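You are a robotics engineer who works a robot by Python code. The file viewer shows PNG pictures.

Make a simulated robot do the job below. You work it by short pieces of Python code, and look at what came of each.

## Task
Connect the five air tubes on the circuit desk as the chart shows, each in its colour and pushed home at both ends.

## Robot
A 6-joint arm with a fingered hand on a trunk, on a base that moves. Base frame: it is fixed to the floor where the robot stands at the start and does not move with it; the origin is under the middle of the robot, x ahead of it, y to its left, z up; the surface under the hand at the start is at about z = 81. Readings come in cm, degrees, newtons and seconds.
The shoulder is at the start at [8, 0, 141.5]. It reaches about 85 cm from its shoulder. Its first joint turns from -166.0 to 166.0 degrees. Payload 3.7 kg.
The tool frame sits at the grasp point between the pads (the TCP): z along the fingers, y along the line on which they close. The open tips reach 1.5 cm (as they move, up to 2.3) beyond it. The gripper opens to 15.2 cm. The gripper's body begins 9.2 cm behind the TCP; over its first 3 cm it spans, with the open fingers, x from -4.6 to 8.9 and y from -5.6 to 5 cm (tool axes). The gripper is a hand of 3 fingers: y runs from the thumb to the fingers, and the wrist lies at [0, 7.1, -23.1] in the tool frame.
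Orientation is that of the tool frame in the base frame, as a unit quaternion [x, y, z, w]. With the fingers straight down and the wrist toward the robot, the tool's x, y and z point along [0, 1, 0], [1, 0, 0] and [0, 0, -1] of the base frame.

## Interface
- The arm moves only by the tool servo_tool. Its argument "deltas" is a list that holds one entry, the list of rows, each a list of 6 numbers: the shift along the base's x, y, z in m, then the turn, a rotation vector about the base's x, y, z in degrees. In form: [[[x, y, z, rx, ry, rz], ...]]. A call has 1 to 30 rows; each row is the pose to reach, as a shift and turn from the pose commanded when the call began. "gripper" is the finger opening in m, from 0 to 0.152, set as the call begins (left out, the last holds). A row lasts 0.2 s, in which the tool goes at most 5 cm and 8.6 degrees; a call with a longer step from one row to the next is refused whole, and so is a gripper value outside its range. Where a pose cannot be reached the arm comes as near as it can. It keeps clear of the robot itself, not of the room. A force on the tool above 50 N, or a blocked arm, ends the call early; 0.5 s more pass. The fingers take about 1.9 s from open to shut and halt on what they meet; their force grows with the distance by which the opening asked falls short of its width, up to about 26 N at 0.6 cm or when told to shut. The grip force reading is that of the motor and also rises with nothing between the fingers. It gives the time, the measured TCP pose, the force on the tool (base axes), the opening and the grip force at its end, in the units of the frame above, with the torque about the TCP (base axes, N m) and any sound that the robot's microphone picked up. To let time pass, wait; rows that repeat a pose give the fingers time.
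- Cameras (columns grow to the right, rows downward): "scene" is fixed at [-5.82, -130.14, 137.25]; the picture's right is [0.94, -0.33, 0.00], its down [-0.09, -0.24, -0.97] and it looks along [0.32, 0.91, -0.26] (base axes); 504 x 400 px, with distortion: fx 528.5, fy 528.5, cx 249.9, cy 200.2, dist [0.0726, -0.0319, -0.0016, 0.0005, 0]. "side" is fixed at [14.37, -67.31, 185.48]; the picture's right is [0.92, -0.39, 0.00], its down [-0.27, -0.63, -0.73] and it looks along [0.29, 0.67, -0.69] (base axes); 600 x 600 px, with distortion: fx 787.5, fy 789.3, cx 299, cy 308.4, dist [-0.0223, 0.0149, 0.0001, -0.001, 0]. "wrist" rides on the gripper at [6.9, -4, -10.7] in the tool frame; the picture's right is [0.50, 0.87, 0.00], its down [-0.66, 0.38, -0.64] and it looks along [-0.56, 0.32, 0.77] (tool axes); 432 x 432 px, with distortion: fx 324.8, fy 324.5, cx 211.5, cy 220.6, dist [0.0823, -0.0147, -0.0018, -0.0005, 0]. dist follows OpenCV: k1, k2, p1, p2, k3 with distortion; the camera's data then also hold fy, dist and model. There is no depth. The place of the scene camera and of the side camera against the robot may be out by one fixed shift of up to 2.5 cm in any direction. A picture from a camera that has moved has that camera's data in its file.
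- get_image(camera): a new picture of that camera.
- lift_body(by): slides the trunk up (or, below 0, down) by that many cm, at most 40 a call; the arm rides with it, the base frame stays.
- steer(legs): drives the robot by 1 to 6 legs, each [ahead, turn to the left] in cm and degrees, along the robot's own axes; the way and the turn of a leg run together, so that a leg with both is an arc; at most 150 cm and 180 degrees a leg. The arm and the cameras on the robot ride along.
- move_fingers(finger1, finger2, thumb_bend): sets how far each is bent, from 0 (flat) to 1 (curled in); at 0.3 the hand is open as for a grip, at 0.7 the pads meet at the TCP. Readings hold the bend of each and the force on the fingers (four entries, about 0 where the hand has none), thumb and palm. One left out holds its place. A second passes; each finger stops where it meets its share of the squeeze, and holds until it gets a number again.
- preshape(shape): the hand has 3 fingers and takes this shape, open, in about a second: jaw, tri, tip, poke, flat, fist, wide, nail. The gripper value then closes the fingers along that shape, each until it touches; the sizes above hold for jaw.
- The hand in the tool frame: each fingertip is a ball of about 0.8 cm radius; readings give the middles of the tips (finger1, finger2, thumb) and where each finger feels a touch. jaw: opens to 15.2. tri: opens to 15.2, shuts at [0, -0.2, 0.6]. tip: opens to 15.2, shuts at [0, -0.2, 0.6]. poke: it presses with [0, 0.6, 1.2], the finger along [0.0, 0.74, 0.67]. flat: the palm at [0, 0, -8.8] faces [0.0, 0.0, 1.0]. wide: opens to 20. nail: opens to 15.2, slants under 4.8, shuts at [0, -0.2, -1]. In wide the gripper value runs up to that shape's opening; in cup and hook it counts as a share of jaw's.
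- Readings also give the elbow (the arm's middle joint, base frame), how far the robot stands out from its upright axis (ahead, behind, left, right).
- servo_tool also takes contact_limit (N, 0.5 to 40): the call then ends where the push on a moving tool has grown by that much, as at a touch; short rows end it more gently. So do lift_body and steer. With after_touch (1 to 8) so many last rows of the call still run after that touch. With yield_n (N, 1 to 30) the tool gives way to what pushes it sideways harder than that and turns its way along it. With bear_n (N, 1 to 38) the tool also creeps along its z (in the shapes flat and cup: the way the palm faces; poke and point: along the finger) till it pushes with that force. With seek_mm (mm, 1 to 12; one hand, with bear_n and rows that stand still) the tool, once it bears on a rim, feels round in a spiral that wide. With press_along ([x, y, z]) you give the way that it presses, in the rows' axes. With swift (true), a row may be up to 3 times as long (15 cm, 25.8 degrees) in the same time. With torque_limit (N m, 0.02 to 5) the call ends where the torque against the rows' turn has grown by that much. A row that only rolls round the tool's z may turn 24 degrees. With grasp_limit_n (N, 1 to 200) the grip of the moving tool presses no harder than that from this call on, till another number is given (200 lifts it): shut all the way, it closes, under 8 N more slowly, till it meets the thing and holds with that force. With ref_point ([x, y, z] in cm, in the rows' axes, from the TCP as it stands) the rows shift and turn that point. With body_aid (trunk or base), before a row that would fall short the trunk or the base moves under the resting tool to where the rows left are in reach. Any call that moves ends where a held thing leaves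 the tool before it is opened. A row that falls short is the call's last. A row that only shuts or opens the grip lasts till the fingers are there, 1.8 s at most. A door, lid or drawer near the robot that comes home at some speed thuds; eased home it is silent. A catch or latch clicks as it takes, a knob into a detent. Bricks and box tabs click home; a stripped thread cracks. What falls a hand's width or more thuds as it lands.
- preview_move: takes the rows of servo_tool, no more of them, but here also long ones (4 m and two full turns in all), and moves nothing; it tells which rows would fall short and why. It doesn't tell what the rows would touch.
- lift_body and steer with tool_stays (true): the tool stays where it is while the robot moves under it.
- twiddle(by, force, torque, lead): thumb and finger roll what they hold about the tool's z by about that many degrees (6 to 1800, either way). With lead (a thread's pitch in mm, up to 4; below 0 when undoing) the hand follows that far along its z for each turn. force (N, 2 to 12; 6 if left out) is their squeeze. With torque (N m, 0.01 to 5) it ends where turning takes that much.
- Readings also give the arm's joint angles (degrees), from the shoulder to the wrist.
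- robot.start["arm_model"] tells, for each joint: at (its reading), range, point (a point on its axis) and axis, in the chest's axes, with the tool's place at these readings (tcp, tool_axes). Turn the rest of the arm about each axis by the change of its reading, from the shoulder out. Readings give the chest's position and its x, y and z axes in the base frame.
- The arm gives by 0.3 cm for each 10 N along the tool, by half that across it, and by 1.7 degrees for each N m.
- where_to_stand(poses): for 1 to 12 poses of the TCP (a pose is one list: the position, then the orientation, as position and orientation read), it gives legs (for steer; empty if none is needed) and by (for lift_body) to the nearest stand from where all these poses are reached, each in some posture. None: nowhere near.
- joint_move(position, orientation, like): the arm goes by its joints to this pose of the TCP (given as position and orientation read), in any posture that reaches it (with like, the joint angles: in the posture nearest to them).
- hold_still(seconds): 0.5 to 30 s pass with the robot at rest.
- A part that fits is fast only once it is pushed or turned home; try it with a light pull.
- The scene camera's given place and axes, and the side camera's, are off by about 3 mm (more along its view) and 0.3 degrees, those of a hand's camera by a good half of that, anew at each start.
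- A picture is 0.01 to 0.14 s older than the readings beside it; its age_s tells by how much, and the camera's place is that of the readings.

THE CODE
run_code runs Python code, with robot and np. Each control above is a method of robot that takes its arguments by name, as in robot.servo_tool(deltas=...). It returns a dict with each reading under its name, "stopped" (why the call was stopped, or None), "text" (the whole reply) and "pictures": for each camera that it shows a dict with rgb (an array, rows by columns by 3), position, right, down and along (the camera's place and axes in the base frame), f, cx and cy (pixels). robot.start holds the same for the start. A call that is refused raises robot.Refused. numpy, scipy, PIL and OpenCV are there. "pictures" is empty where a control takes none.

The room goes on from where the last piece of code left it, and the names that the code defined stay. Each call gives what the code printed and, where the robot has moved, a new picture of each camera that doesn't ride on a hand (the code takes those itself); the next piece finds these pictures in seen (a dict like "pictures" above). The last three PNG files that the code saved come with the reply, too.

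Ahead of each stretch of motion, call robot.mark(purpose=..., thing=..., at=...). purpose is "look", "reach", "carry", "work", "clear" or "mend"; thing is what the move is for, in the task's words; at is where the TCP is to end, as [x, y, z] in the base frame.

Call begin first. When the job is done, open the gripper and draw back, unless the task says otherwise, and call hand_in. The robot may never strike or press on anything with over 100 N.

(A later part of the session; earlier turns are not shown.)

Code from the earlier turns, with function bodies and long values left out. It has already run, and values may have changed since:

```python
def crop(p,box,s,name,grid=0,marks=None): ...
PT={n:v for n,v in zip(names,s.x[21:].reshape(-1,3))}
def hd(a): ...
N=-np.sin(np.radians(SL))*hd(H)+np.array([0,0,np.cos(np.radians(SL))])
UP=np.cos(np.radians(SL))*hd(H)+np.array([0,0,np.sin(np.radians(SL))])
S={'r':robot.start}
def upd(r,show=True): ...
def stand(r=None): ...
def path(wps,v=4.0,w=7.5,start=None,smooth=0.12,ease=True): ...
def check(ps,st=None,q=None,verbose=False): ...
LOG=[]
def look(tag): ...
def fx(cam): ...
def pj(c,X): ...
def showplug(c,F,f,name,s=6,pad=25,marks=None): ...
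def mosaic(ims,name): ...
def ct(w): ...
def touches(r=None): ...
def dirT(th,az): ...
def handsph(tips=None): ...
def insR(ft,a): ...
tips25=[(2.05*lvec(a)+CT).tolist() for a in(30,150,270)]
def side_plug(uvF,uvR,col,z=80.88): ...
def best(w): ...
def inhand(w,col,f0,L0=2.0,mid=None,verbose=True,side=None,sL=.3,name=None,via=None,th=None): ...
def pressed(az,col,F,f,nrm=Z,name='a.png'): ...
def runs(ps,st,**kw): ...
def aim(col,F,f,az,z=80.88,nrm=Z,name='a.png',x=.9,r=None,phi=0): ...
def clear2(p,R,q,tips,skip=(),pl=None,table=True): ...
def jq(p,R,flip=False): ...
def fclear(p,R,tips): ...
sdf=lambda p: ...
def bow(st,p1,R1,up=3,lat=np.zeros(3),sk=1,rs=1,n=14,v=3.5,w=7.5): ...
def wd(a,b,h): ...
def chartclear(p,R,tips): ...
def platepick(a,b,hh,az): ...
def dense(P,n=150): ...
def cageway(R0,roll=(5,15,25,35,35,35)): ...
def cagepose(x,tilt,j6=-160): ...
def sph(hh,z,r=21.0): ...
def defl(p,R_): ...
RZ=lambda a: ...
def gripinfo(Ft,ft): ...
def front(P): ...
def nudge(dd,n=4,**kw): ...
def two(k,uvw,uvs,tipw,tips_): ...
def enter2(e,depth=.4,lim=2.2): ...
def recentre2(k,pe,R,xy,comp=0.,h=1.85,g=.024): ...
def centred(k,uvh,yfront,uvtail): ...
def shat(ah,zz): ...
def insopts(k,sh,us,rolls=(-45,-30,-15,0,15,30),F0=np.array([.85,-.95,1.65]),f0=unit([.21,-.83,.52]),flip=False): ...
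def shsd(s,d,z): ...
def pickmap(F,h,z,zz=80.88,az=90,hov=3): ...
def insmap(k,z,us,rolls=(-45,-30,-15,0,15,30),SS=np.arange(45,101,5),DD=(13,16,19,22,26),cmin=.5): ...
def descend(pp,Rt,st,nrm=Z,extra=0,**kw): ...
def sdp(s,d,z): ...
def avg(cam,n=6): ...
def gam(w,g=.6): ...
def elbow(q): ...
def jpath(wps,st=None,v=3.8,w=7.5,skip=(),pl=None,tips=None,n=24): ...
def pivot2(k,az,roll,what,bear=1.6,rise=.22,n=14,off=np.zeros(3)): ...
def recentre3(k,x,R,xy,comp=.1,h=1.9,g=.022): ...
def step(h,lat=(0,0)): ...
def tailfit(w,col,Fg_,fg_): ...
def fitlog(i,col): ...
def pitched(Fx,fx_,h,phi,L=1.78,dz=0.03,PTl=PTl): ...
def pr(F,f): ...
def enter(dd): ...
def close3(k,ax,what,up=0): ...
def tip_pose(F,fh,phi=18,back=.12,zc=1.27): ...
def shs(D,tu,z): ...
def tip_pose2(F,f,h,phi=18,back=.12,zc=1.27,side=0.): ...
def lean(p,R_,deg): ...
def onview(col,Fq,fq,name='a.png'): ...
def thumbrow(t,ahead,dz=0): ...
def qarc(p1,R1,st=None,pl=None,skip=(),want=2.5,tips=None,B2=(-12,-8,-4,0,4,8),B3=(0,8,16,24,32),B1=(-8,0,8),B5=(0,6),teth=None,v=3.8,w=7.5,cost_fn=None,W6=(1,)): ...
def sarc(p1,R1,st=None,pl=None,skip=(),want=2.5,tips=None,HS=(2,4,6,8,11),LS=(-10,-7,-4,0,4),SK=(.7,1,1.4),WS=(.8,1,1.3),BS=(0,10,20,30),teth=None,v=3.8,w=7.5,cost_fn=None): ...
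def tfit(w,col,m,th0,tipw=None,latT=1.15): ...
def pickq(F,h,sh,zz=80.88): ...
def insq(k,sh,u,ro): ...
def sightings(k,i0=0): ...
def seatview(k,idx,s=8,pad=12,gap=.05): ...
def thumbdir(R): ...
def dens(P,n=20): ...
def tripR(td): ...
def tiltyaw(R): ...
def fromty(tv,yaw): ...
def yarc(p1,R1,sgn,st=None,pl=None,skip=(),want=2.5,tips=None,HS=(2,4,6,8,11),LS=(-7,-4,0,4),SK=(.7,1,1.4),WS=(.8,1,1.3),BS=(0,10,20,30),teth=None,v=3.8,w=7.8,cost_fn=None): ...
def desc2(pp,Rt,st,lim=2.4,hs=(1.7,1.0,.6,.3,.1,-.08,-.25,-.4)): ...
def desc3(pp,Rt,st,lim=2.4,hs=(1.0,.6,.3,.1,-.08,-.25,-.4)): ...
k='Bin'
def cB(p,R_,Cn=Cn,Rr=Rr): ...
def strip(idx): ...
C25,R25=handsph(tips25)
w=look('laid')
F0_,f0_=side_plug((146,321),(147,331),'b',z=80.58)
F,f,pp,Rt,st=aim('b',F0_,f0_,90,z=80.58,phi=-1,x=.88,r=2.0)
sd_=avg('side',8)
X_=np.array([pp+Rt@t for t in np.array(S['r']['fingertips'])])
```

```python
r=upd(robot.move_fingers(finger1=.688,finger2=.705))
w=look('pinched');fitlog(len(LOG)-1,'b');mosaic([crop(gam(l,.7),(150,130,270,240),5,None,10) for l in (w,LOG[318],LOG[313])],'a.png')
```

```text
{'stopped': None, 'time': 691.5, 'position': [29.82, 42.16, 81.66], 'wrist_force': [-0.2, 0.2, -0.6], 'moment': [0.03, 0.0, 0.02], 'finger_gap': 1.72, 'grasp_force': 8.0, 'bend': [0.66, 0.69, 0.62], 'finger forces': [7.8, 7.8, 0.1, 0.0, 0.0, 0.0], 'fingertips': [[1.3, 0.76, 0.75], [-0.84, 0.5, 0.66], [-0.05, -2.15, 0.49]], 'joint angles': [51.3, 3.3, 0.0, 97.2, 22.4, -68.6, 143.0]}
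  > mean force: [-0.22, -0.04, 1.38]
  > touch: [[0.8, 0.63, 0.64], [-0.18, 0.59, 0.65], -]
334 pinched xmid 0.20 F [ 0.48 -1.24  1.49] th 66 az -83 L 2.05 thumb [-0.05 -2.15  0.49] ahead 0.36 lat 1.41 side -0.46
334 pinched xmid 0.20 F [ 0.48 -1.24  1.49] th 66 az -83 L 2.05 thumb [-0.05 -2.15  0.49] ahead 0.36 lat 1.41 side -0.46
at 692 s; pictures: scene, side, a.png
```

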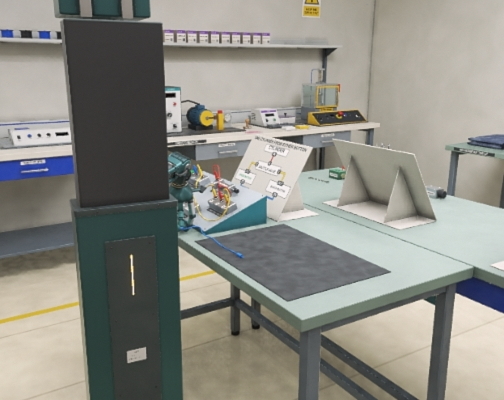

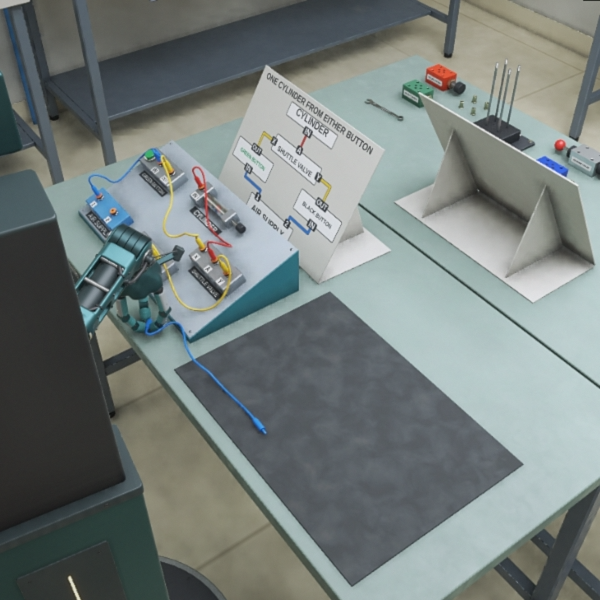

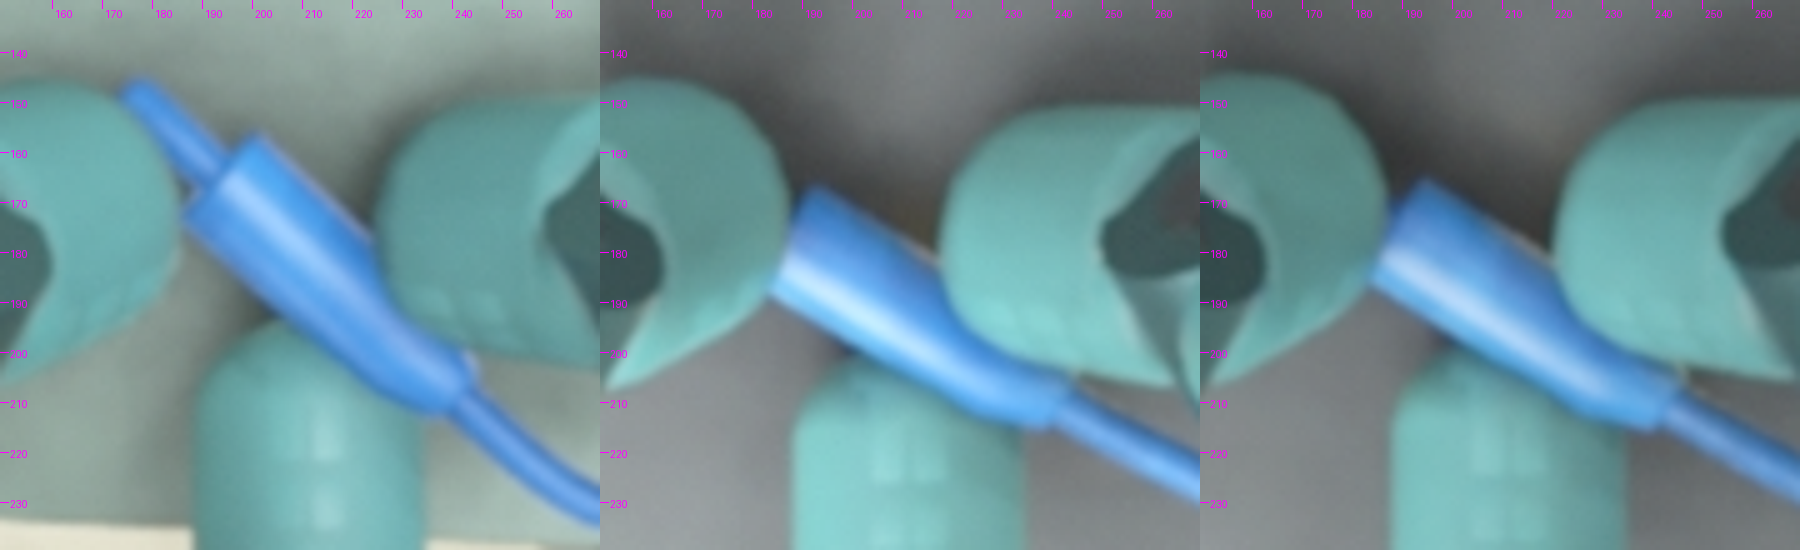

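```python
robot.mark(purpose='carry',thing='last blue tube, first plug, to BLACK BUTTON IN',at=(PT[k]+2.5*N).tolist())
r=upd(robot.servo_tool(deltas=[[[0,0,h*1.8/100,0,0,0] for h in(.16,.48,.8,1)]]))
w=look('lifted');fitlog(len(LOG)-1,'b');mosaic([crop(gam(l,.7),(150,130,270,240),5,None,10) for l in (w,LOG[154],LOG[252])],'a.png')
```

```text
{'stopped': None, 'time': 692.7, 'position': [29.97, 42.18, 83.41], 'wrist_force': [0.1, -0.5, -0.5], 'moment': [0.01, 0.01, 0.01], 'finger_gap': 1.58, 'grasp_force': 8.3, 'bend': [0.67, 0.68, 0.62], 'finger forces': [8.3, 8.0, 0.1, 0.1, 0.5, 0.0], 'fingertips': [[1.21, 0.7, 0.64], [-0.93, 0.64, 0.72], [-0.05, -2.15, 0.49]], 'joint angles': [51.3, 3.6, 0.0, 100.7, 21.9, -72.0, 144.5]}
  > touch: [[0.62, 0.6, 0.7], [-0.34, 0.63, 0.7], [0.25, -1.59, 0.98]]
  > joints allow a turn about the tool's z of: [20.0, -80.0]
335 lifted xmid 0.11 F [ 0.18 -1.26  1.29] th 70 az -86 L 2.03 thumb [-0.05 -2.15  0.49] ahead 0.55 lat 1.08 side -0.25
335 lifted xmid 0.11 F [ 0.18 -1.26  1.29] th 70 az -86 L 2.03 thumb [-0.05 -2.15  0.49] ahead 0.55 lat 1.08 side -0.25
at 693 s; pictures: scene, side, a.png
```

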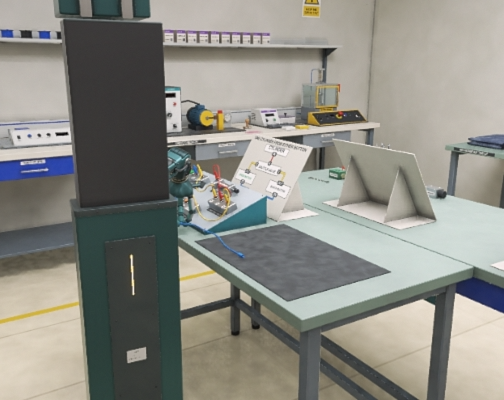

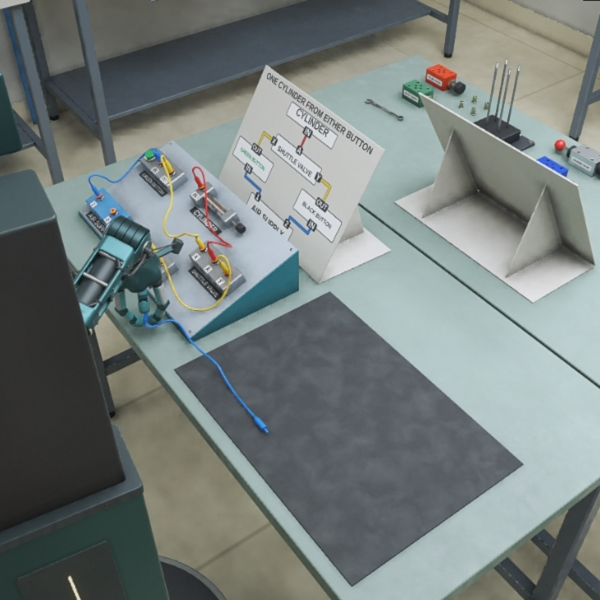

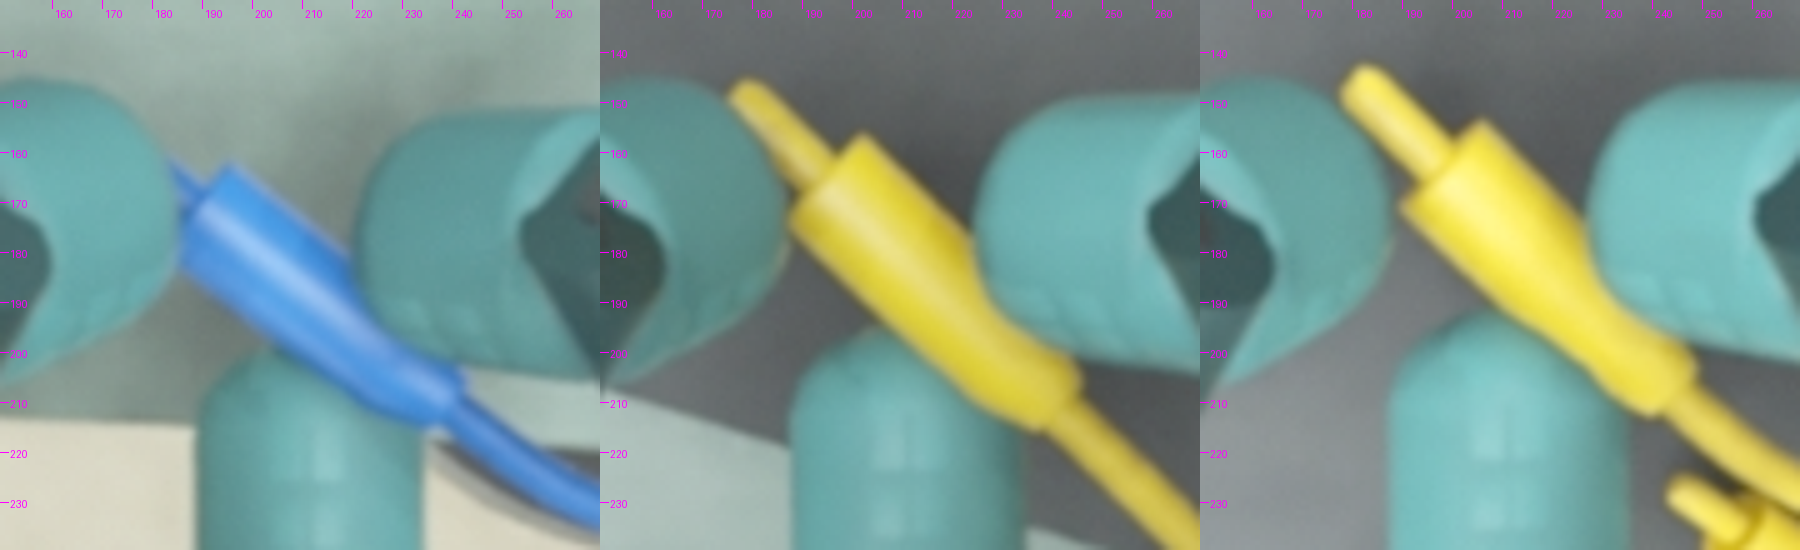

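```python
mosaic([crop(gam(LOG[i],.7),(165,140,255,230),4,None,10) for i in (335,92,197,177,240)],'a.png')
mosaic([crop(gam(LOG[i],.7),(165,140,255,230),4,None,10) for i in (67,93,198,178,241)],'b.png')
for i,c_ in ((92,'y'),(197,'b'),(177,'b'),(240,'y'),(67,'r')): fitlog(i,c_)
```

```text
92 lifted xmid 0.15 F [ 0.38 -1.27  1.27] th 68 az -84 L 1.96 thumb [ 0.   -2.15  0.56] ahead 0.52 lat 1.08 side -0.44
92 lifted xmid 0.15 F [ 0.38 -1.27  1.27] th 68 az -84 L 1.96 thumb [ 0.   -2.15  0.56] ahead 0.52 lat 1.08 side -0.44
197 lifted xmid 0.15 F [ 0.19 -1.08  1.61] th 64 az -86 L 1.92 thumb [ 0.02 -2.09  0.61] ahead 0.46 lat 1.35 side -0.20
197 lifted xmid 0.15 F [ 0.19 -1.08  1.61] th 64 az -86 L 1.92 thumb [ 0.02 -2.09  0.61] ahead 0.46 lat 1.35 side -0.20
177 lifted xmid 0.19 F [ 0.37 -1.3   1.02] th 73 az -85 L 1.89 thumb [-0.02 -2.02  0.65] ahead 0.54 lat 0.72 side -0.66
177 lifted xmid 0.19 F [ 0.37 -1.3   1.02] th 73 az -85 L 1.89 thumb [-0.02 -2.02  0.65] ahead 0.54 lat 0.72 side -0.66
240 lifted xmid 0.05 F [ 0.15 -1.09  1.3 ] th 68 az -88 L 1.85 thumb [-0.02 -2.16  0.72] ahead 0.76 lat 0.97 side -0.22
240 lifted xmid 0.05 F [ 0.15 -1.09  1.3 ] th 68 az -88 L 1.85 thumb [-0.02 -2.16  0.72] ahead 0.76 lat 0.97 side -0.22
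67 lifted xmid 0.03 F [ 0.04 -1.11  1.73] th 62 az -88 L 1.86 thumb [ 0.03 -2.05  0.62] ahead 0.30 lat 1.42 side 0.02
67 lifted xmid 0.03 F [ 0.04 -1.11  1.73] th 62 az -88 L 1.86 thumb [ 0.03 -2.05  0.62] ahead 0.30 lat 1.42 side 0.02
at 693 s; pictures: a.png, b.png
```

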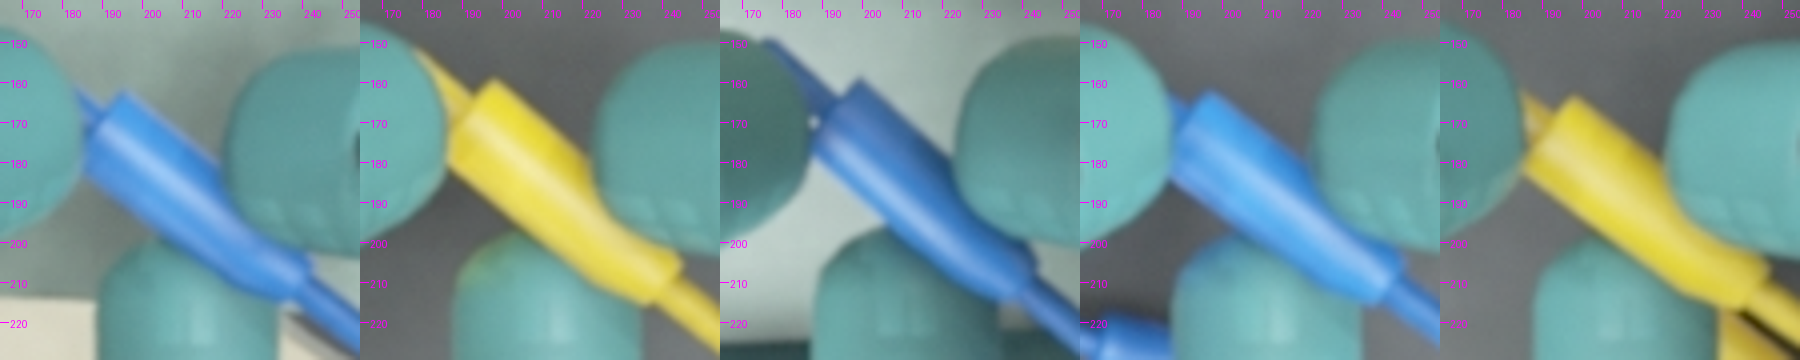

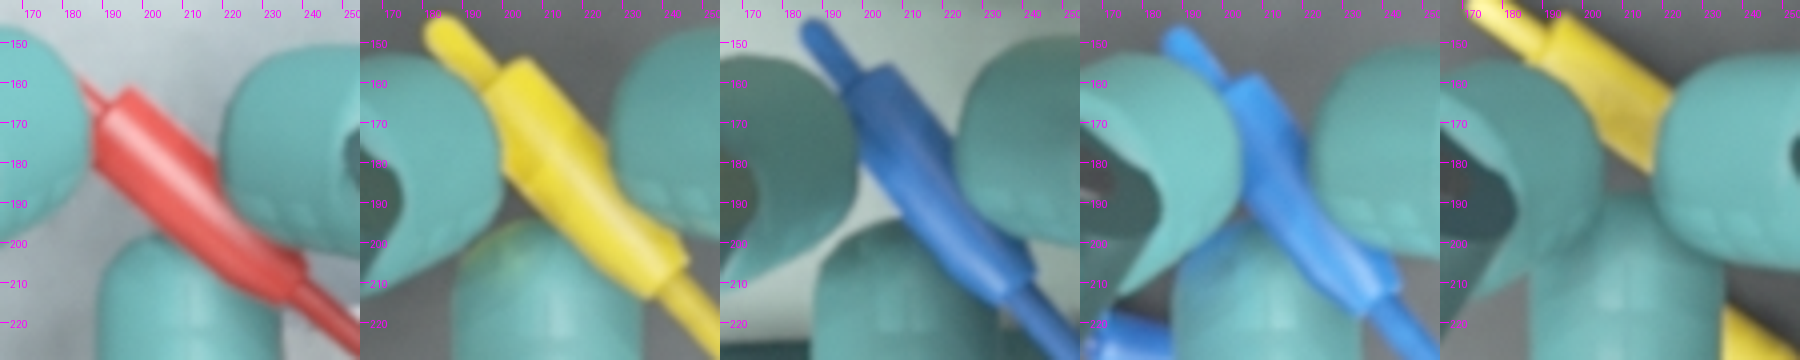

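```python
r=upd(robot.move_fingers(thumb_bend=.664))
w=look('swung');fitlog(len(LOG)-1,'b');mosaic([crop(gam(l,.7),(150,130,270,240),5,None,10) for l in (w,LOG[198],LOG[178])],'a.png')
```

```text
{'stopped': None, 'time': 695.6, 'position': [29.96, 42.19, 83.39], 'wrist_force': [0.4, -0.4, 0.2], 'moment': [0.0, 0.03, 0.0], 'finger_gap': 0.98, 'grasp_force': 1.7, 'bend': [0.67, 0.68, 0.66], 'finger forces': [1.1, 1.2, 0.1, 0.0, 0.0, 0.0], 'fingertips': [[1.01, 0.65, 0.66], [-0.93, 0.64, 0.72], [0.01, -1.56, 0.61]], 'joint angles': [51.3, 3.6, 0.0, 100.6, 21.9, -72.0, 144.4]}
  > mean force: [-0.1, -0.09, -0.12]
  > touch: [[0.6, 0.64, 0.7], [-0.39, 0.53, 0.68], -]
336 swung xmid 0.01 F [-0.16 -1.14  1.54] th 63 az -89 L 1.97 thumb [ 0.01 -1.56  0.61] ahead -0.04 lat 1.03 side 0.17
336 swung xmid 0.01 F [-0.16 -1.14  1.54] th 63 az -89 L 1.97 thumb [ 0.01 -1.56  0.61] ahead -0.04 lat 1.03 side 0.17
at 696 s; pictures: scene, side, a.png
```

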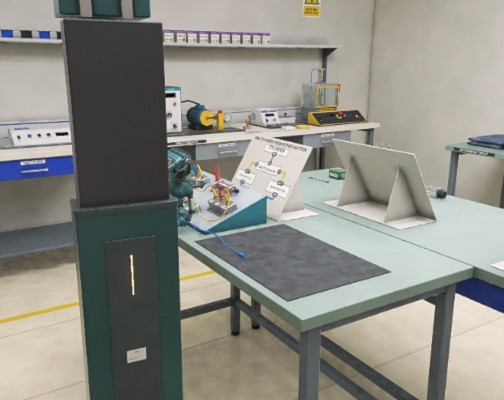

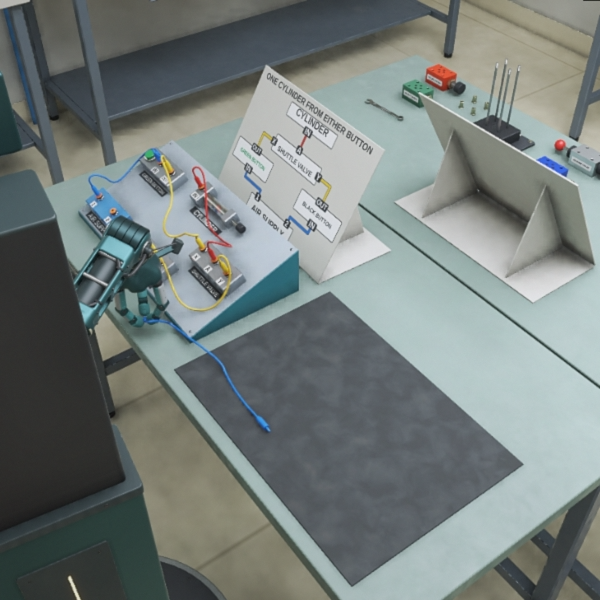

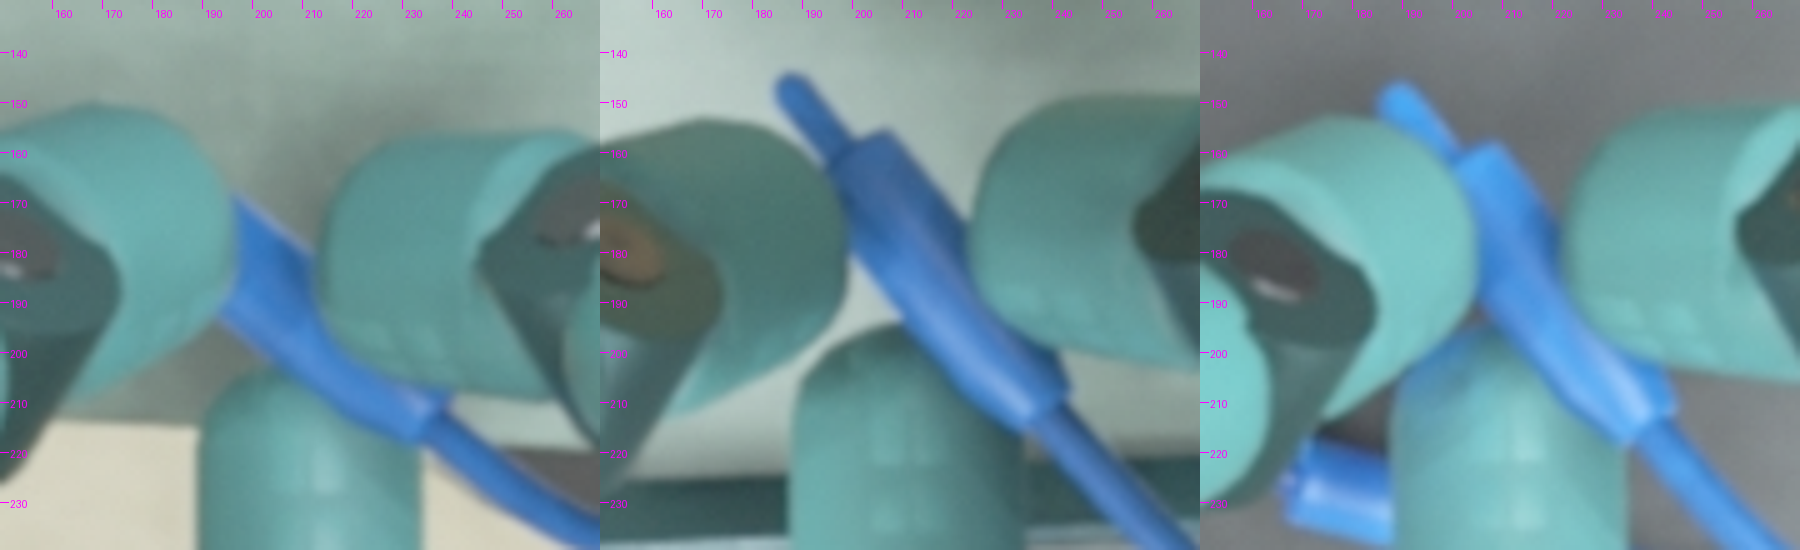

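```python
r=upd(robot.move_fingers(finger2=.709))
w=look('swung');fitlog(len(LOG)-1,'b');mosaic([crop(gam(l,.7),(150,130,270,240),5,None,10) for l in (w,LOG[198],LOG[288])],'a.png')
```

```text
{'stopped': None, 'time': 697.0, 'position': [29.96, 42.19, 83.39], 'wrist_force': [-0.4, -1.2, 0.1], 'moment': [0.0, 0.01, -0.02], 'finger_gap': 0.86, 'grasp_force': 3.6, 'bend': [0.69, 0.68, 0.66], 'finger forces': [3.9, 3.9, 0.1, 0.0, 0.0, 0.0], 'fingertips': [[0.91, 0.43, 0.51], [-1.04, 0.64, 0.76], [0.01, -1.56, 0.61]], 'joint angles': [51.3, 3.6, 0.0, 100.6, 21.9, -72.0, 144.4]}
  > mean force: [-0.22, -0.03, -0.37]
  > touch: [[0.52, 0.62, 0.69], [-0.5, 0.59, 0.77], -]
337 swung xmid -0.10 F [-0.06 -0.88  2.02] th 46 az -89 L 1.98 thumb [ 0.01 -1.56  0.61] ahead -0.49 lat 1.49 side 0.13
337 swung xmid -0.10 F [-0.06 -0.88  2.02] th 46 az -89 L 1.98 thumb [ 0.01 -1.56  0.61] ahead -0.49 lat 1.49 side 0.13
at 697 s; pictures: scene, side, a.png
```

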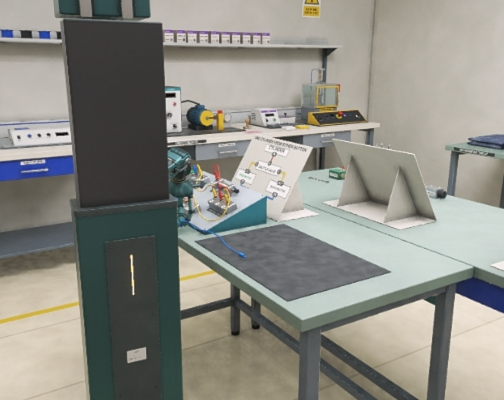

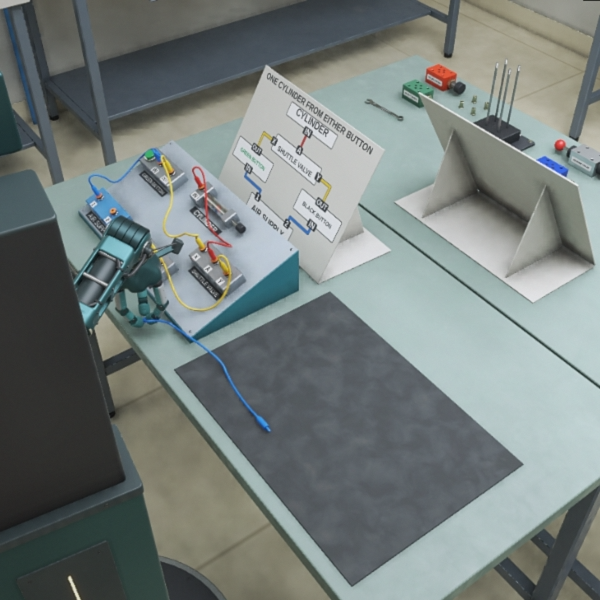

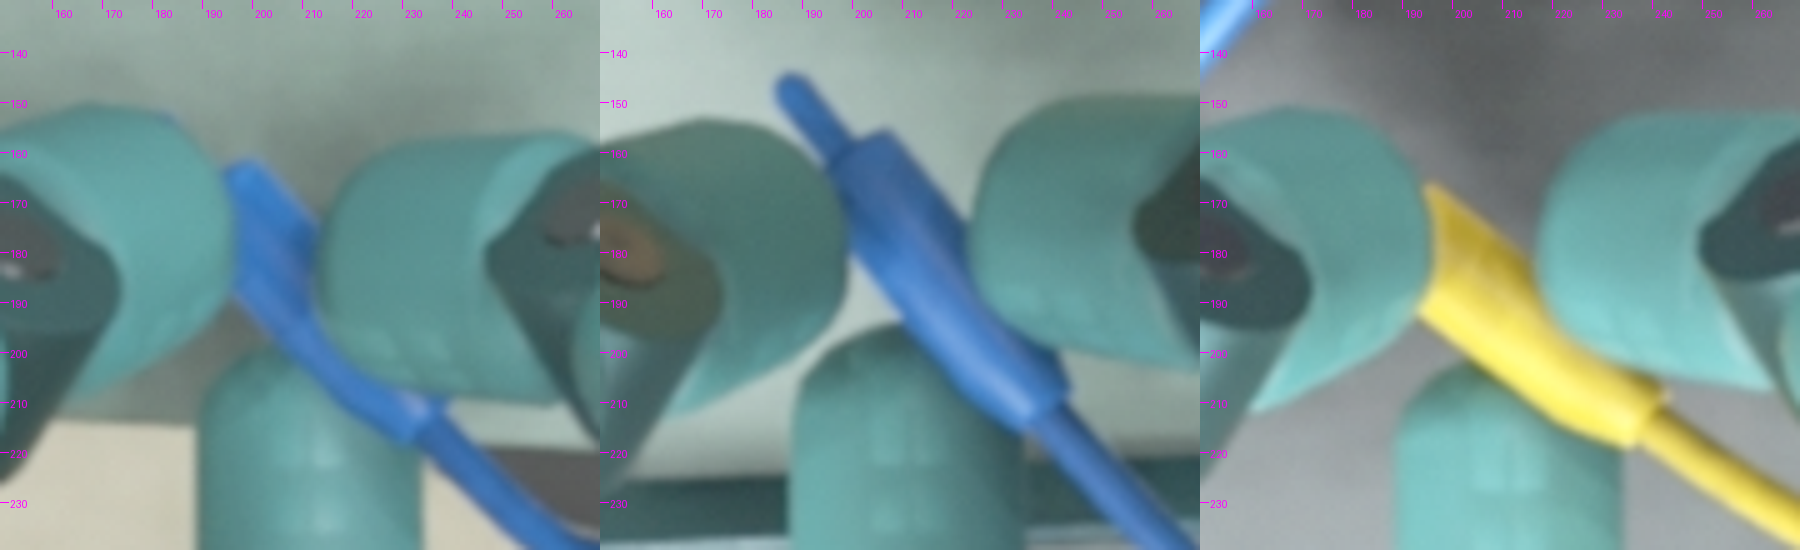

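```python
w=look('swung');pe,R=best(w);sd_=avg('side',20);sc_=avg('scene',30);m=np.array([-.02,.6,.72])
F2,f2=inhand(w,'b',dirT(48,-90),2.1,m);gripinfo(F2,f2)
M=np.array([pe+R@(F2+.96*f2),pe+R@F2,pe+R@(F2-2.8*f2)]);tp=np.array([pe+R@t for t in np.array(S['r']['fingertips'])])
ims=[showplug(gam(ct(w),.7),F2,f2,None,6,22)]
for c,hw,s in((sd_,15,18),(sc_,10,26)):
    u_=pj(c,M[1])[0].astype(int);ims.append(crop(gam(c,.8),(u_[0]-hw,u_[1]-hw,u_[0]+hw,u_[1]+hw),s,None,5,marks=pj(c,np.vstack([M,tp]))));print(pj(c,M))
mosaic(ims,'a.png')
```

```text
F [ 0.02 -0.97  1.94] tip [ 0.06 -1.63  2.47] theta 51.1 az -85.8 L 1.98 off [0.08 0.03 0.03]
ahead of sleeve front -1.93 lateral 1.03
ahead of sleeve front -2.05 lateral 0.95
ahead of sleeve front -0.38 lateral 1.41
[[145.89 318.83]
 [145.36 319.15]
 [143.77 320.1 ]]
[[180.91 226.63]
 [180.69 225.59]
 [180.05 222.5 ]]
at 697 s; pictures: a.png
```

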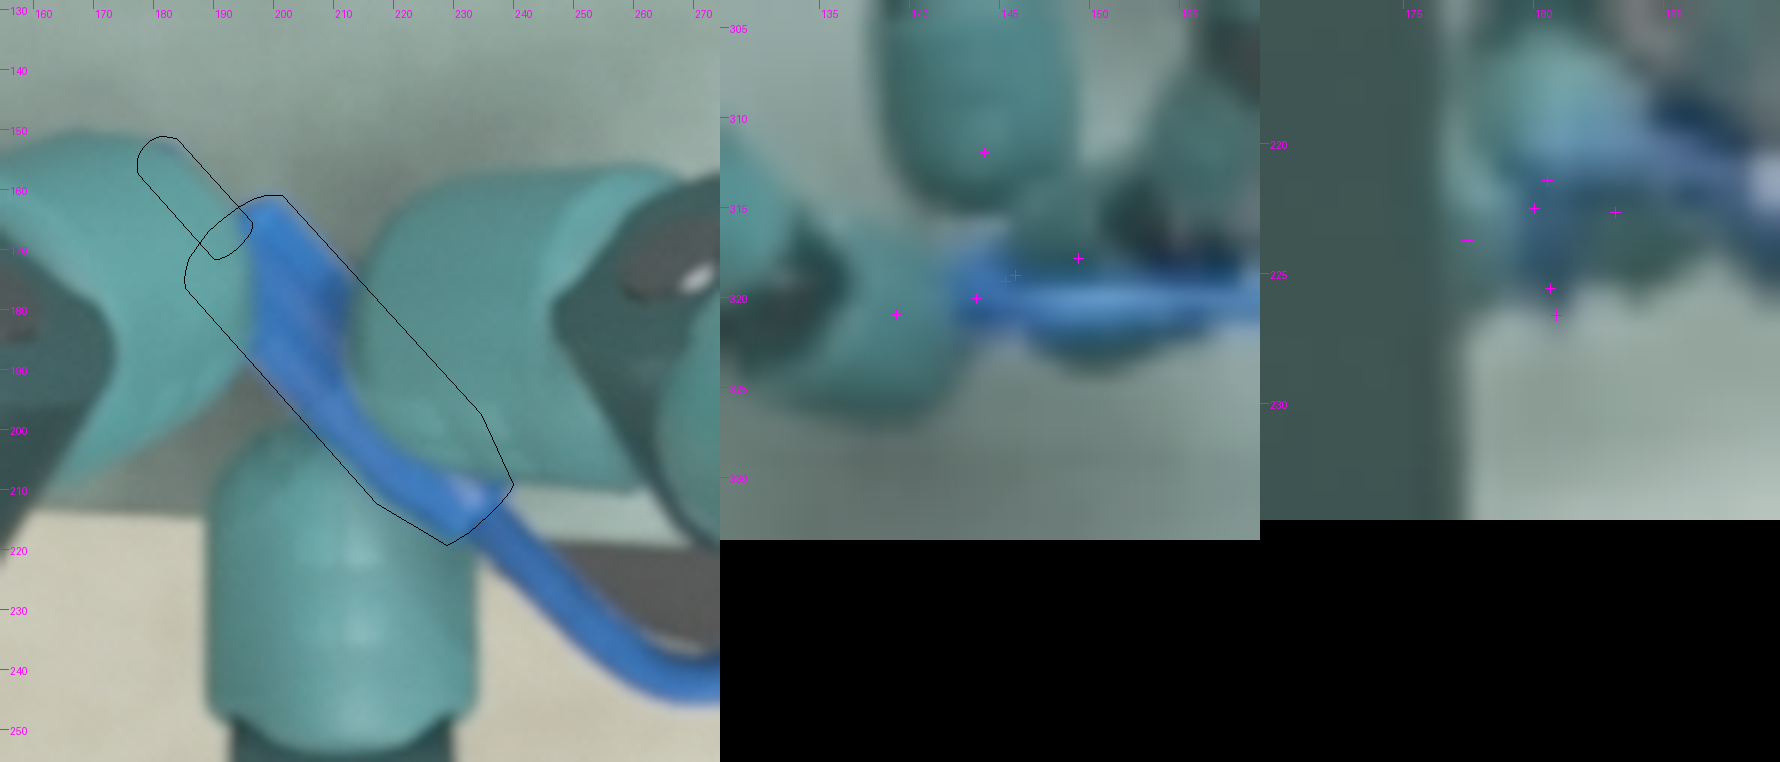

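```python
TT=[]
for i in range(6):
    r=upd(robot.hold_still(seconds=.5),False);TT.append(np.array(touches(r)[:2],float));print(r['finger forces'][:2],r['fingertips'],TT[-1].round(2).tolist())
print(np.mean(TT,0).round(2))
w=look('swung')
mosaic([crop(gam(LOG[i],.6),(180,145,255,230),6,None,10) for i in (335,336,len(LOG)-1,290)],'a.png')
```

```text
[3.7, 3.8] [[0.76, 0.43, 0.54], [-1.04, 0.64, 0.76], [0.01, -1.56, 0.61]] [[0.34, 0.58, 0.77], [-0.63, 0.64, 0.77]]
[3.7, 4.0] [[0.76, 0.43, 0.54], [-1.04, 0.64, 0.76], [0.01, -1.56, 0.61]] [[0.39, 0.63, 0.72], [-0.55, 0.65, 0.78]]
[3.7, 3.8] [[0.76, 0.43, 0.54], [-1.04, 0.64, 0.76], [0.01, -1.56, 0.61]] [[0.37, 0.61, 0.72], [-0.59, 0.6, 0.75]]
[3.6, 3.8] [[0.76, 0.43, 0.54], [-1.04, 0.64, 0.76], [0.01, -1.56, 0.61]] [[0.37, 0.61, 0.71], [-0.57, 0.52, 0.74]]
[3.7, 3.8] [[0.76, 0.43, 0.54], [-1.04, 0.64, 0.76], [0.01, -1.56, 0.61]] [[0.4, 0.66, 0.7], [-0.6, 0.64, 0.85]]
[3.7, 4.0] [[0.76, 0.43, 0.54], [-1.04, 0.64, 0.76], [0.01, -1.56, 0.61]] [[0.34, 0.63, 0.66], [-0.59, 0.65, 0.77]]
[[ 0.37  0.62  0.71]
 [-0.59  0.62  0.78]]
at 700 s; pictures: scene, side, a.png
```

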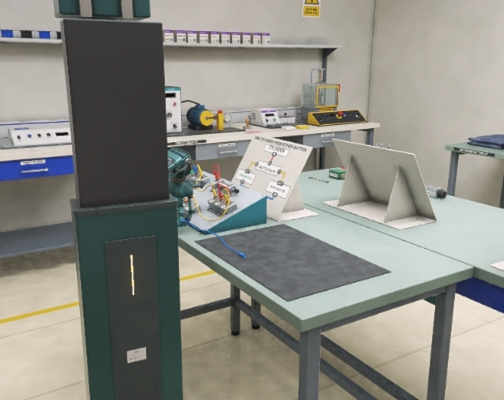

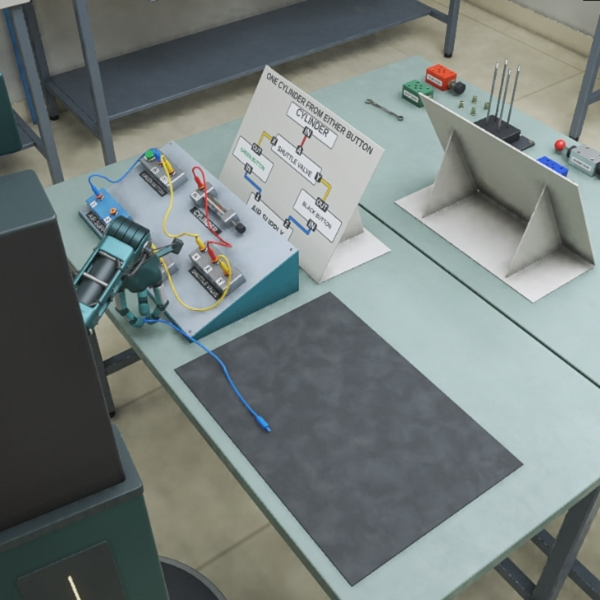

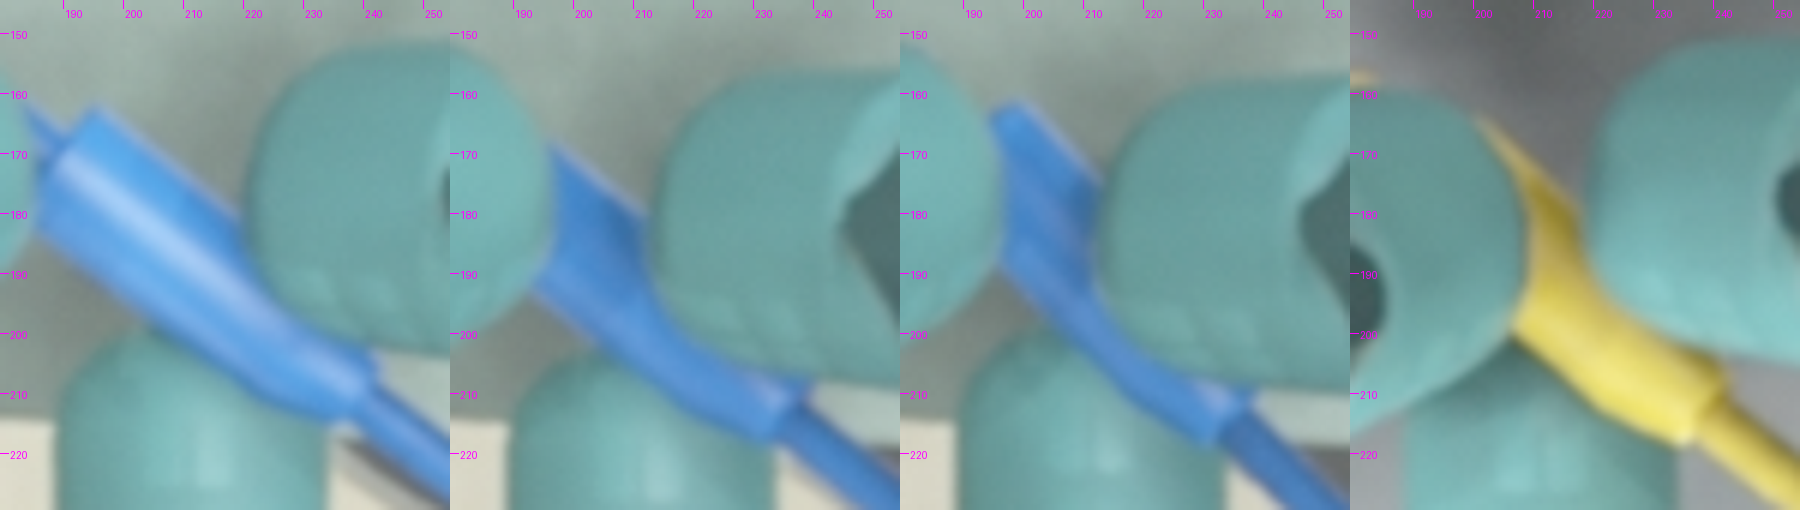

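```python
r=upd(robot.move_fingers(finger1=.692,finger2=.717))
w=look('swung');fitlog(len(LOG)-1,'b');mosaic([crop(gam(l,.7),(160,130,260,240),5,None,10) for l in (w,LOG[-2],LOG[290])],'a.png')
```

```text
{'stopped': None, 'time': 701.2, 'position': [29.96, 42.19, 83.39], 'wrist_force': [-0.5, -0.9, 0.0], 'moment': [0.01, 0.01, 0.05], 'finger_gap': 0.99, 'grasp_force': 4.2, 'bend': [0.67, 0.7, 0.66], 'finger forces': [4.3, 4.4, 0.0, 0.0, 0.0, 0.1], 'fingertips': [[1.02, 0.66, 0.73], [-0.8, 0.52, 0.65], [0.01, -1.56, 0.61]], 'joint angles': [51.3, 3.6, 0.0, 100.6, 21.9, -72.0, 144.4]}
  > mean force: [0.09, 0.08, -0.28]
  > touch: [[0.66, 0.54, 0.79], [-0.36, 0.52, 0.7], -]
340 swung xmid 0.08 F [ 0.13 -1.08  1.74] th 58 az -88 L 1.97 thumb [ 0.01 -1.56  0.61] ahead -0.20 lat 1.22 side -0.13
340 swung xmid 0.08 F [ 0.13 -1.08  1.74] th 58 az -88 L 1.97 thumb [ 0.01 -1.56  0.61] ahead -0.20 lat 1.22 side -0.13
at 701 s; pictures: scene, side, a.png
```

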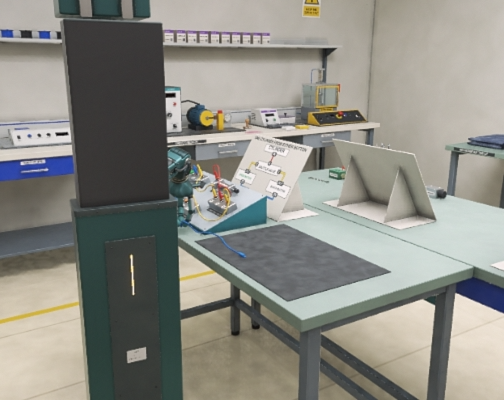

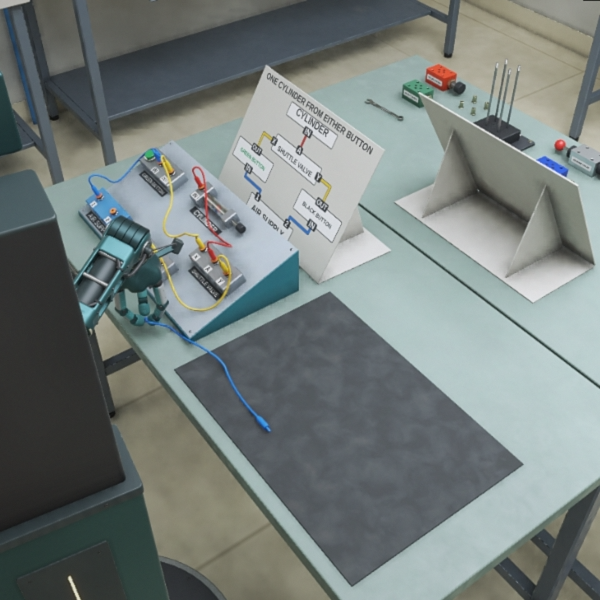

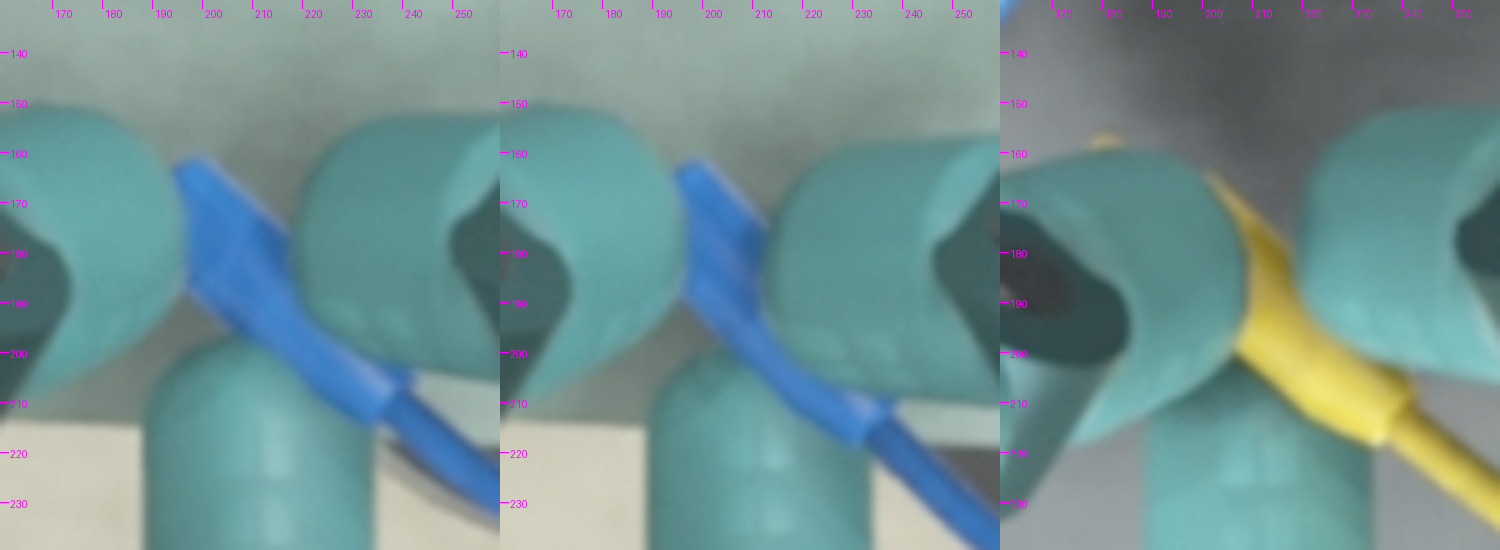

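```python
w=look('swung');m=np.array([.12,.57,.72]);Ft,ft=inhand(w,'b',dirT(54,-88),2.0,m);gripinfo(Ft,ft)
tips=S['r']['fingertips'];Cn,Rr=handsph(tips)
u=140;Ri=insR(ft,u);ph=PT[k]+1.3*N-Ri@(Ft+.96*ft);G=ph-4.0*UP+1.8*N;H0=hd(stand()[2]);G0=G-14*H0
print('drive',[(round(float(c_[0]),1),c_[1],cB(G0+t*H0,Ri,Cn,Rr)) for t in (0,4,8,11,14) for c_ in [clear2(G0+t*H0,Ri,jq(G0,Ri),tips,['Bout'],(Ft,ft))]])
print(insq('Bin',shat(14,stand()[3]),140,-35),insq('S2',shat(14,stand()[3]),165,-45),insq('S2',shat(14,stand()[3]),175,-45))
st=best(LOG[-1]);ta,ya=tiltyaw(st[1]);tb,yb=tiltyaw(Ri);print(ya,yb);W=[]
for t in np.linspace(0,1,9)[1:]:
    p=st[0]+(G0-st[0])*np.array([t,t,t**.6]);W.append((p,fromty(ta+(tb-ta)*t**1.2,ya+(yb-ya)*t**1.2)))
ps=path(W,start=st,v=3,w=7.5);wv,Q=check(ps);assert wv<.1
cl=[clear2(p,R_,q_,tips,['Bout'],(Ft,ft)) for (p,R_),q_ in zip(ps,Q[1:])];print([(round(float(c_),1),n_) for c_,n_ in cl],[cB(p,R_,Cn,Rr) for p,R_ in ps])
showplug(gam(ct(w),.7),Ft,ft,'a.png',6,22)
```

```text
F [ 0.2  -1.15  1.63] tip [ 0.25 -1.9   2.04] theta 61.7 az -86.3 L 1.95 off [0.03 0.01 0.01]
ahead of sleeve front -1.98 lateral 0.94
ahead of sleeve front -1.99 lateral 0.89
ahead of sleeve front -0.14 lateral 1.11
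drive [(5.4, 'table', 6.8), (5.4, 'table', 4.6), (4.5, 'box2', 3.2), (4.2, 'box2', 3.7), (3.9, 'box2', 5.3)]
75/-105/110 44/-99/109 57/-105/101
-102.20795709560251 -31.773847442158623
rows 16 worst 0.0 maxstep 5.0 min [ 12.   2.  84. -38. -96. 107.] max [ 51.   9. 110.  22. -72. 144.] end [ 12.   9.  84. -38. -96. 107.]
[(1.3, 'table'), (2.4, 'table'), (3.4, 'table'), (4.0, 'table'), (4.4, 'table'), (4.9, 'table'), (5.2, 'table'), (5.6, 'table'), (5.8, 'box5'), (6.1, 'box5'), (6.3, 'box5'), (6.5, 'box5'), (6.2, 'table'), (5.8, 'table'), (5.6, 'table'), (5.4, 'table')] [3.9, 4.3, 5.0, 5.6, 6.2, 6.5, 6.8, 6.9, 6.9, 6.9, 6.9, 6.9, 6.9, 6.9, 6.8, 6.8]
at 701 s; pictures: a.png
```

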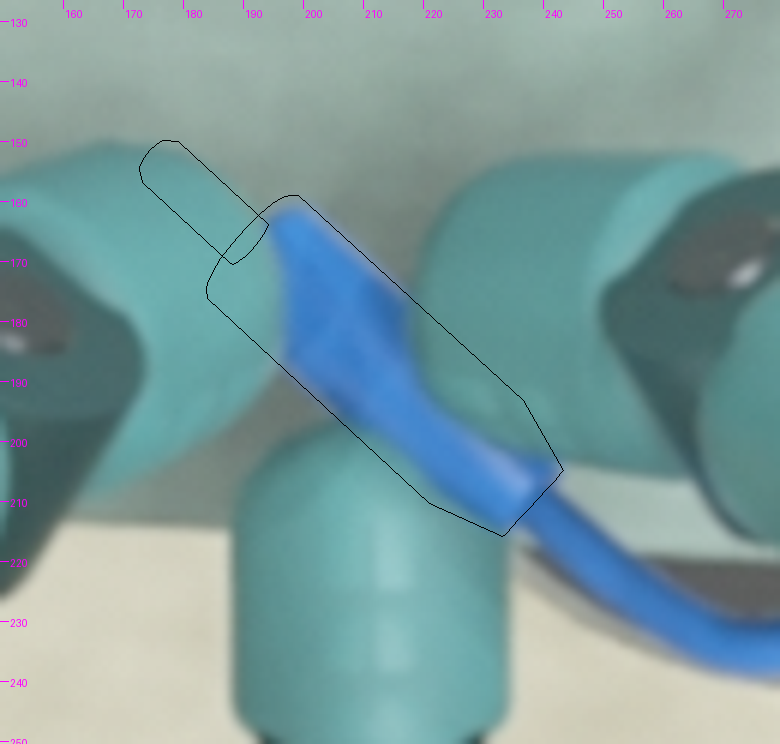

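```python
Ft,ft=tfit(w,'b',m,54,latT=1.3);gripinfo(Ft,ft)
Ri=insR(ft,u);ph=PT[k]+1.3*N-Ri@(Ft+.96*ft);G=ph-4.0*UP+1.8*N;G0=G-14*H0
tb,yb=tiltyaw(Ri);W=[]
for t in np.linspace(0,1,9)[1:]:
    p=st[0]+(G0-st[0])*np.array([t,t,t**.6]);W.append((p,fromty(ta+(tb-ta)*t**1.2,ya+(yb-ya)*t**1.2)))
ps=path(W,start=st,v=3,w=7.5);wv,Q=check(ps);assert wv<.1
robot.mark(purpose='carry',thing='last blue tube, first plug, to BLACK BUTTON IN',at=ph.tolist())
r=runs(ps,st)
w=look('carried');mosaic([crop(gam(w,.6),(160,130,270,240),5,None,10),crop(fx('side'),(110,250,300,440),4,None,20)],'a.png')
```

```text
F [ 0.08 -1.03  1.82] tip [ 0.08 -1.82  2.37] th 55.1 az -90.2 L 1.95 [[177.46 154.18]]
ahead of sleeve front -2.02 lateral 0.94
ahead of sleeve front -1.94 lateral 0.89
ahead of sleeve front -0.26 lateral 1.30
rows 15 worst 0.0 maxstep 5.0 min [ 14.   2.  92. -33. -95. 105.] max [ 51.   7. 111.  22. -72. 144.] end [ 14.   7.  92. -33. -95. 105.]
{'stopped': None, 'time': 704.7, 'position': [29.8, 42.33, 90.9], 'wrist_force': [-0.2, 0.8, -1.0], 'moment': [0.01, 0.01, 0.02], 'finger_gap': 1.02, 'grasp_force': 4.7, 'bend': [0.67, 0.7, 0.66], 'finger forces': [4.1, 4.4, 0.0, 0.1, 0.1, 0.0], 'fingertips': [[1.14, 0.57, 0.72], [-0.73, 0.52, 0.46], [0.01, -1.56, 0.61]], 'joint angles': [14.3, 7.4, 0.0, 92.3, -32.7, -95.6, 105.0]}
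  > touch: [[0.58, 0.68, 0.77], [-0.37, 0.52, 0.55], -]
  > joints allow a turn about the tool's z of: [60.0, -30.0]
at 706 s; pictures: scene, side, a.png
```

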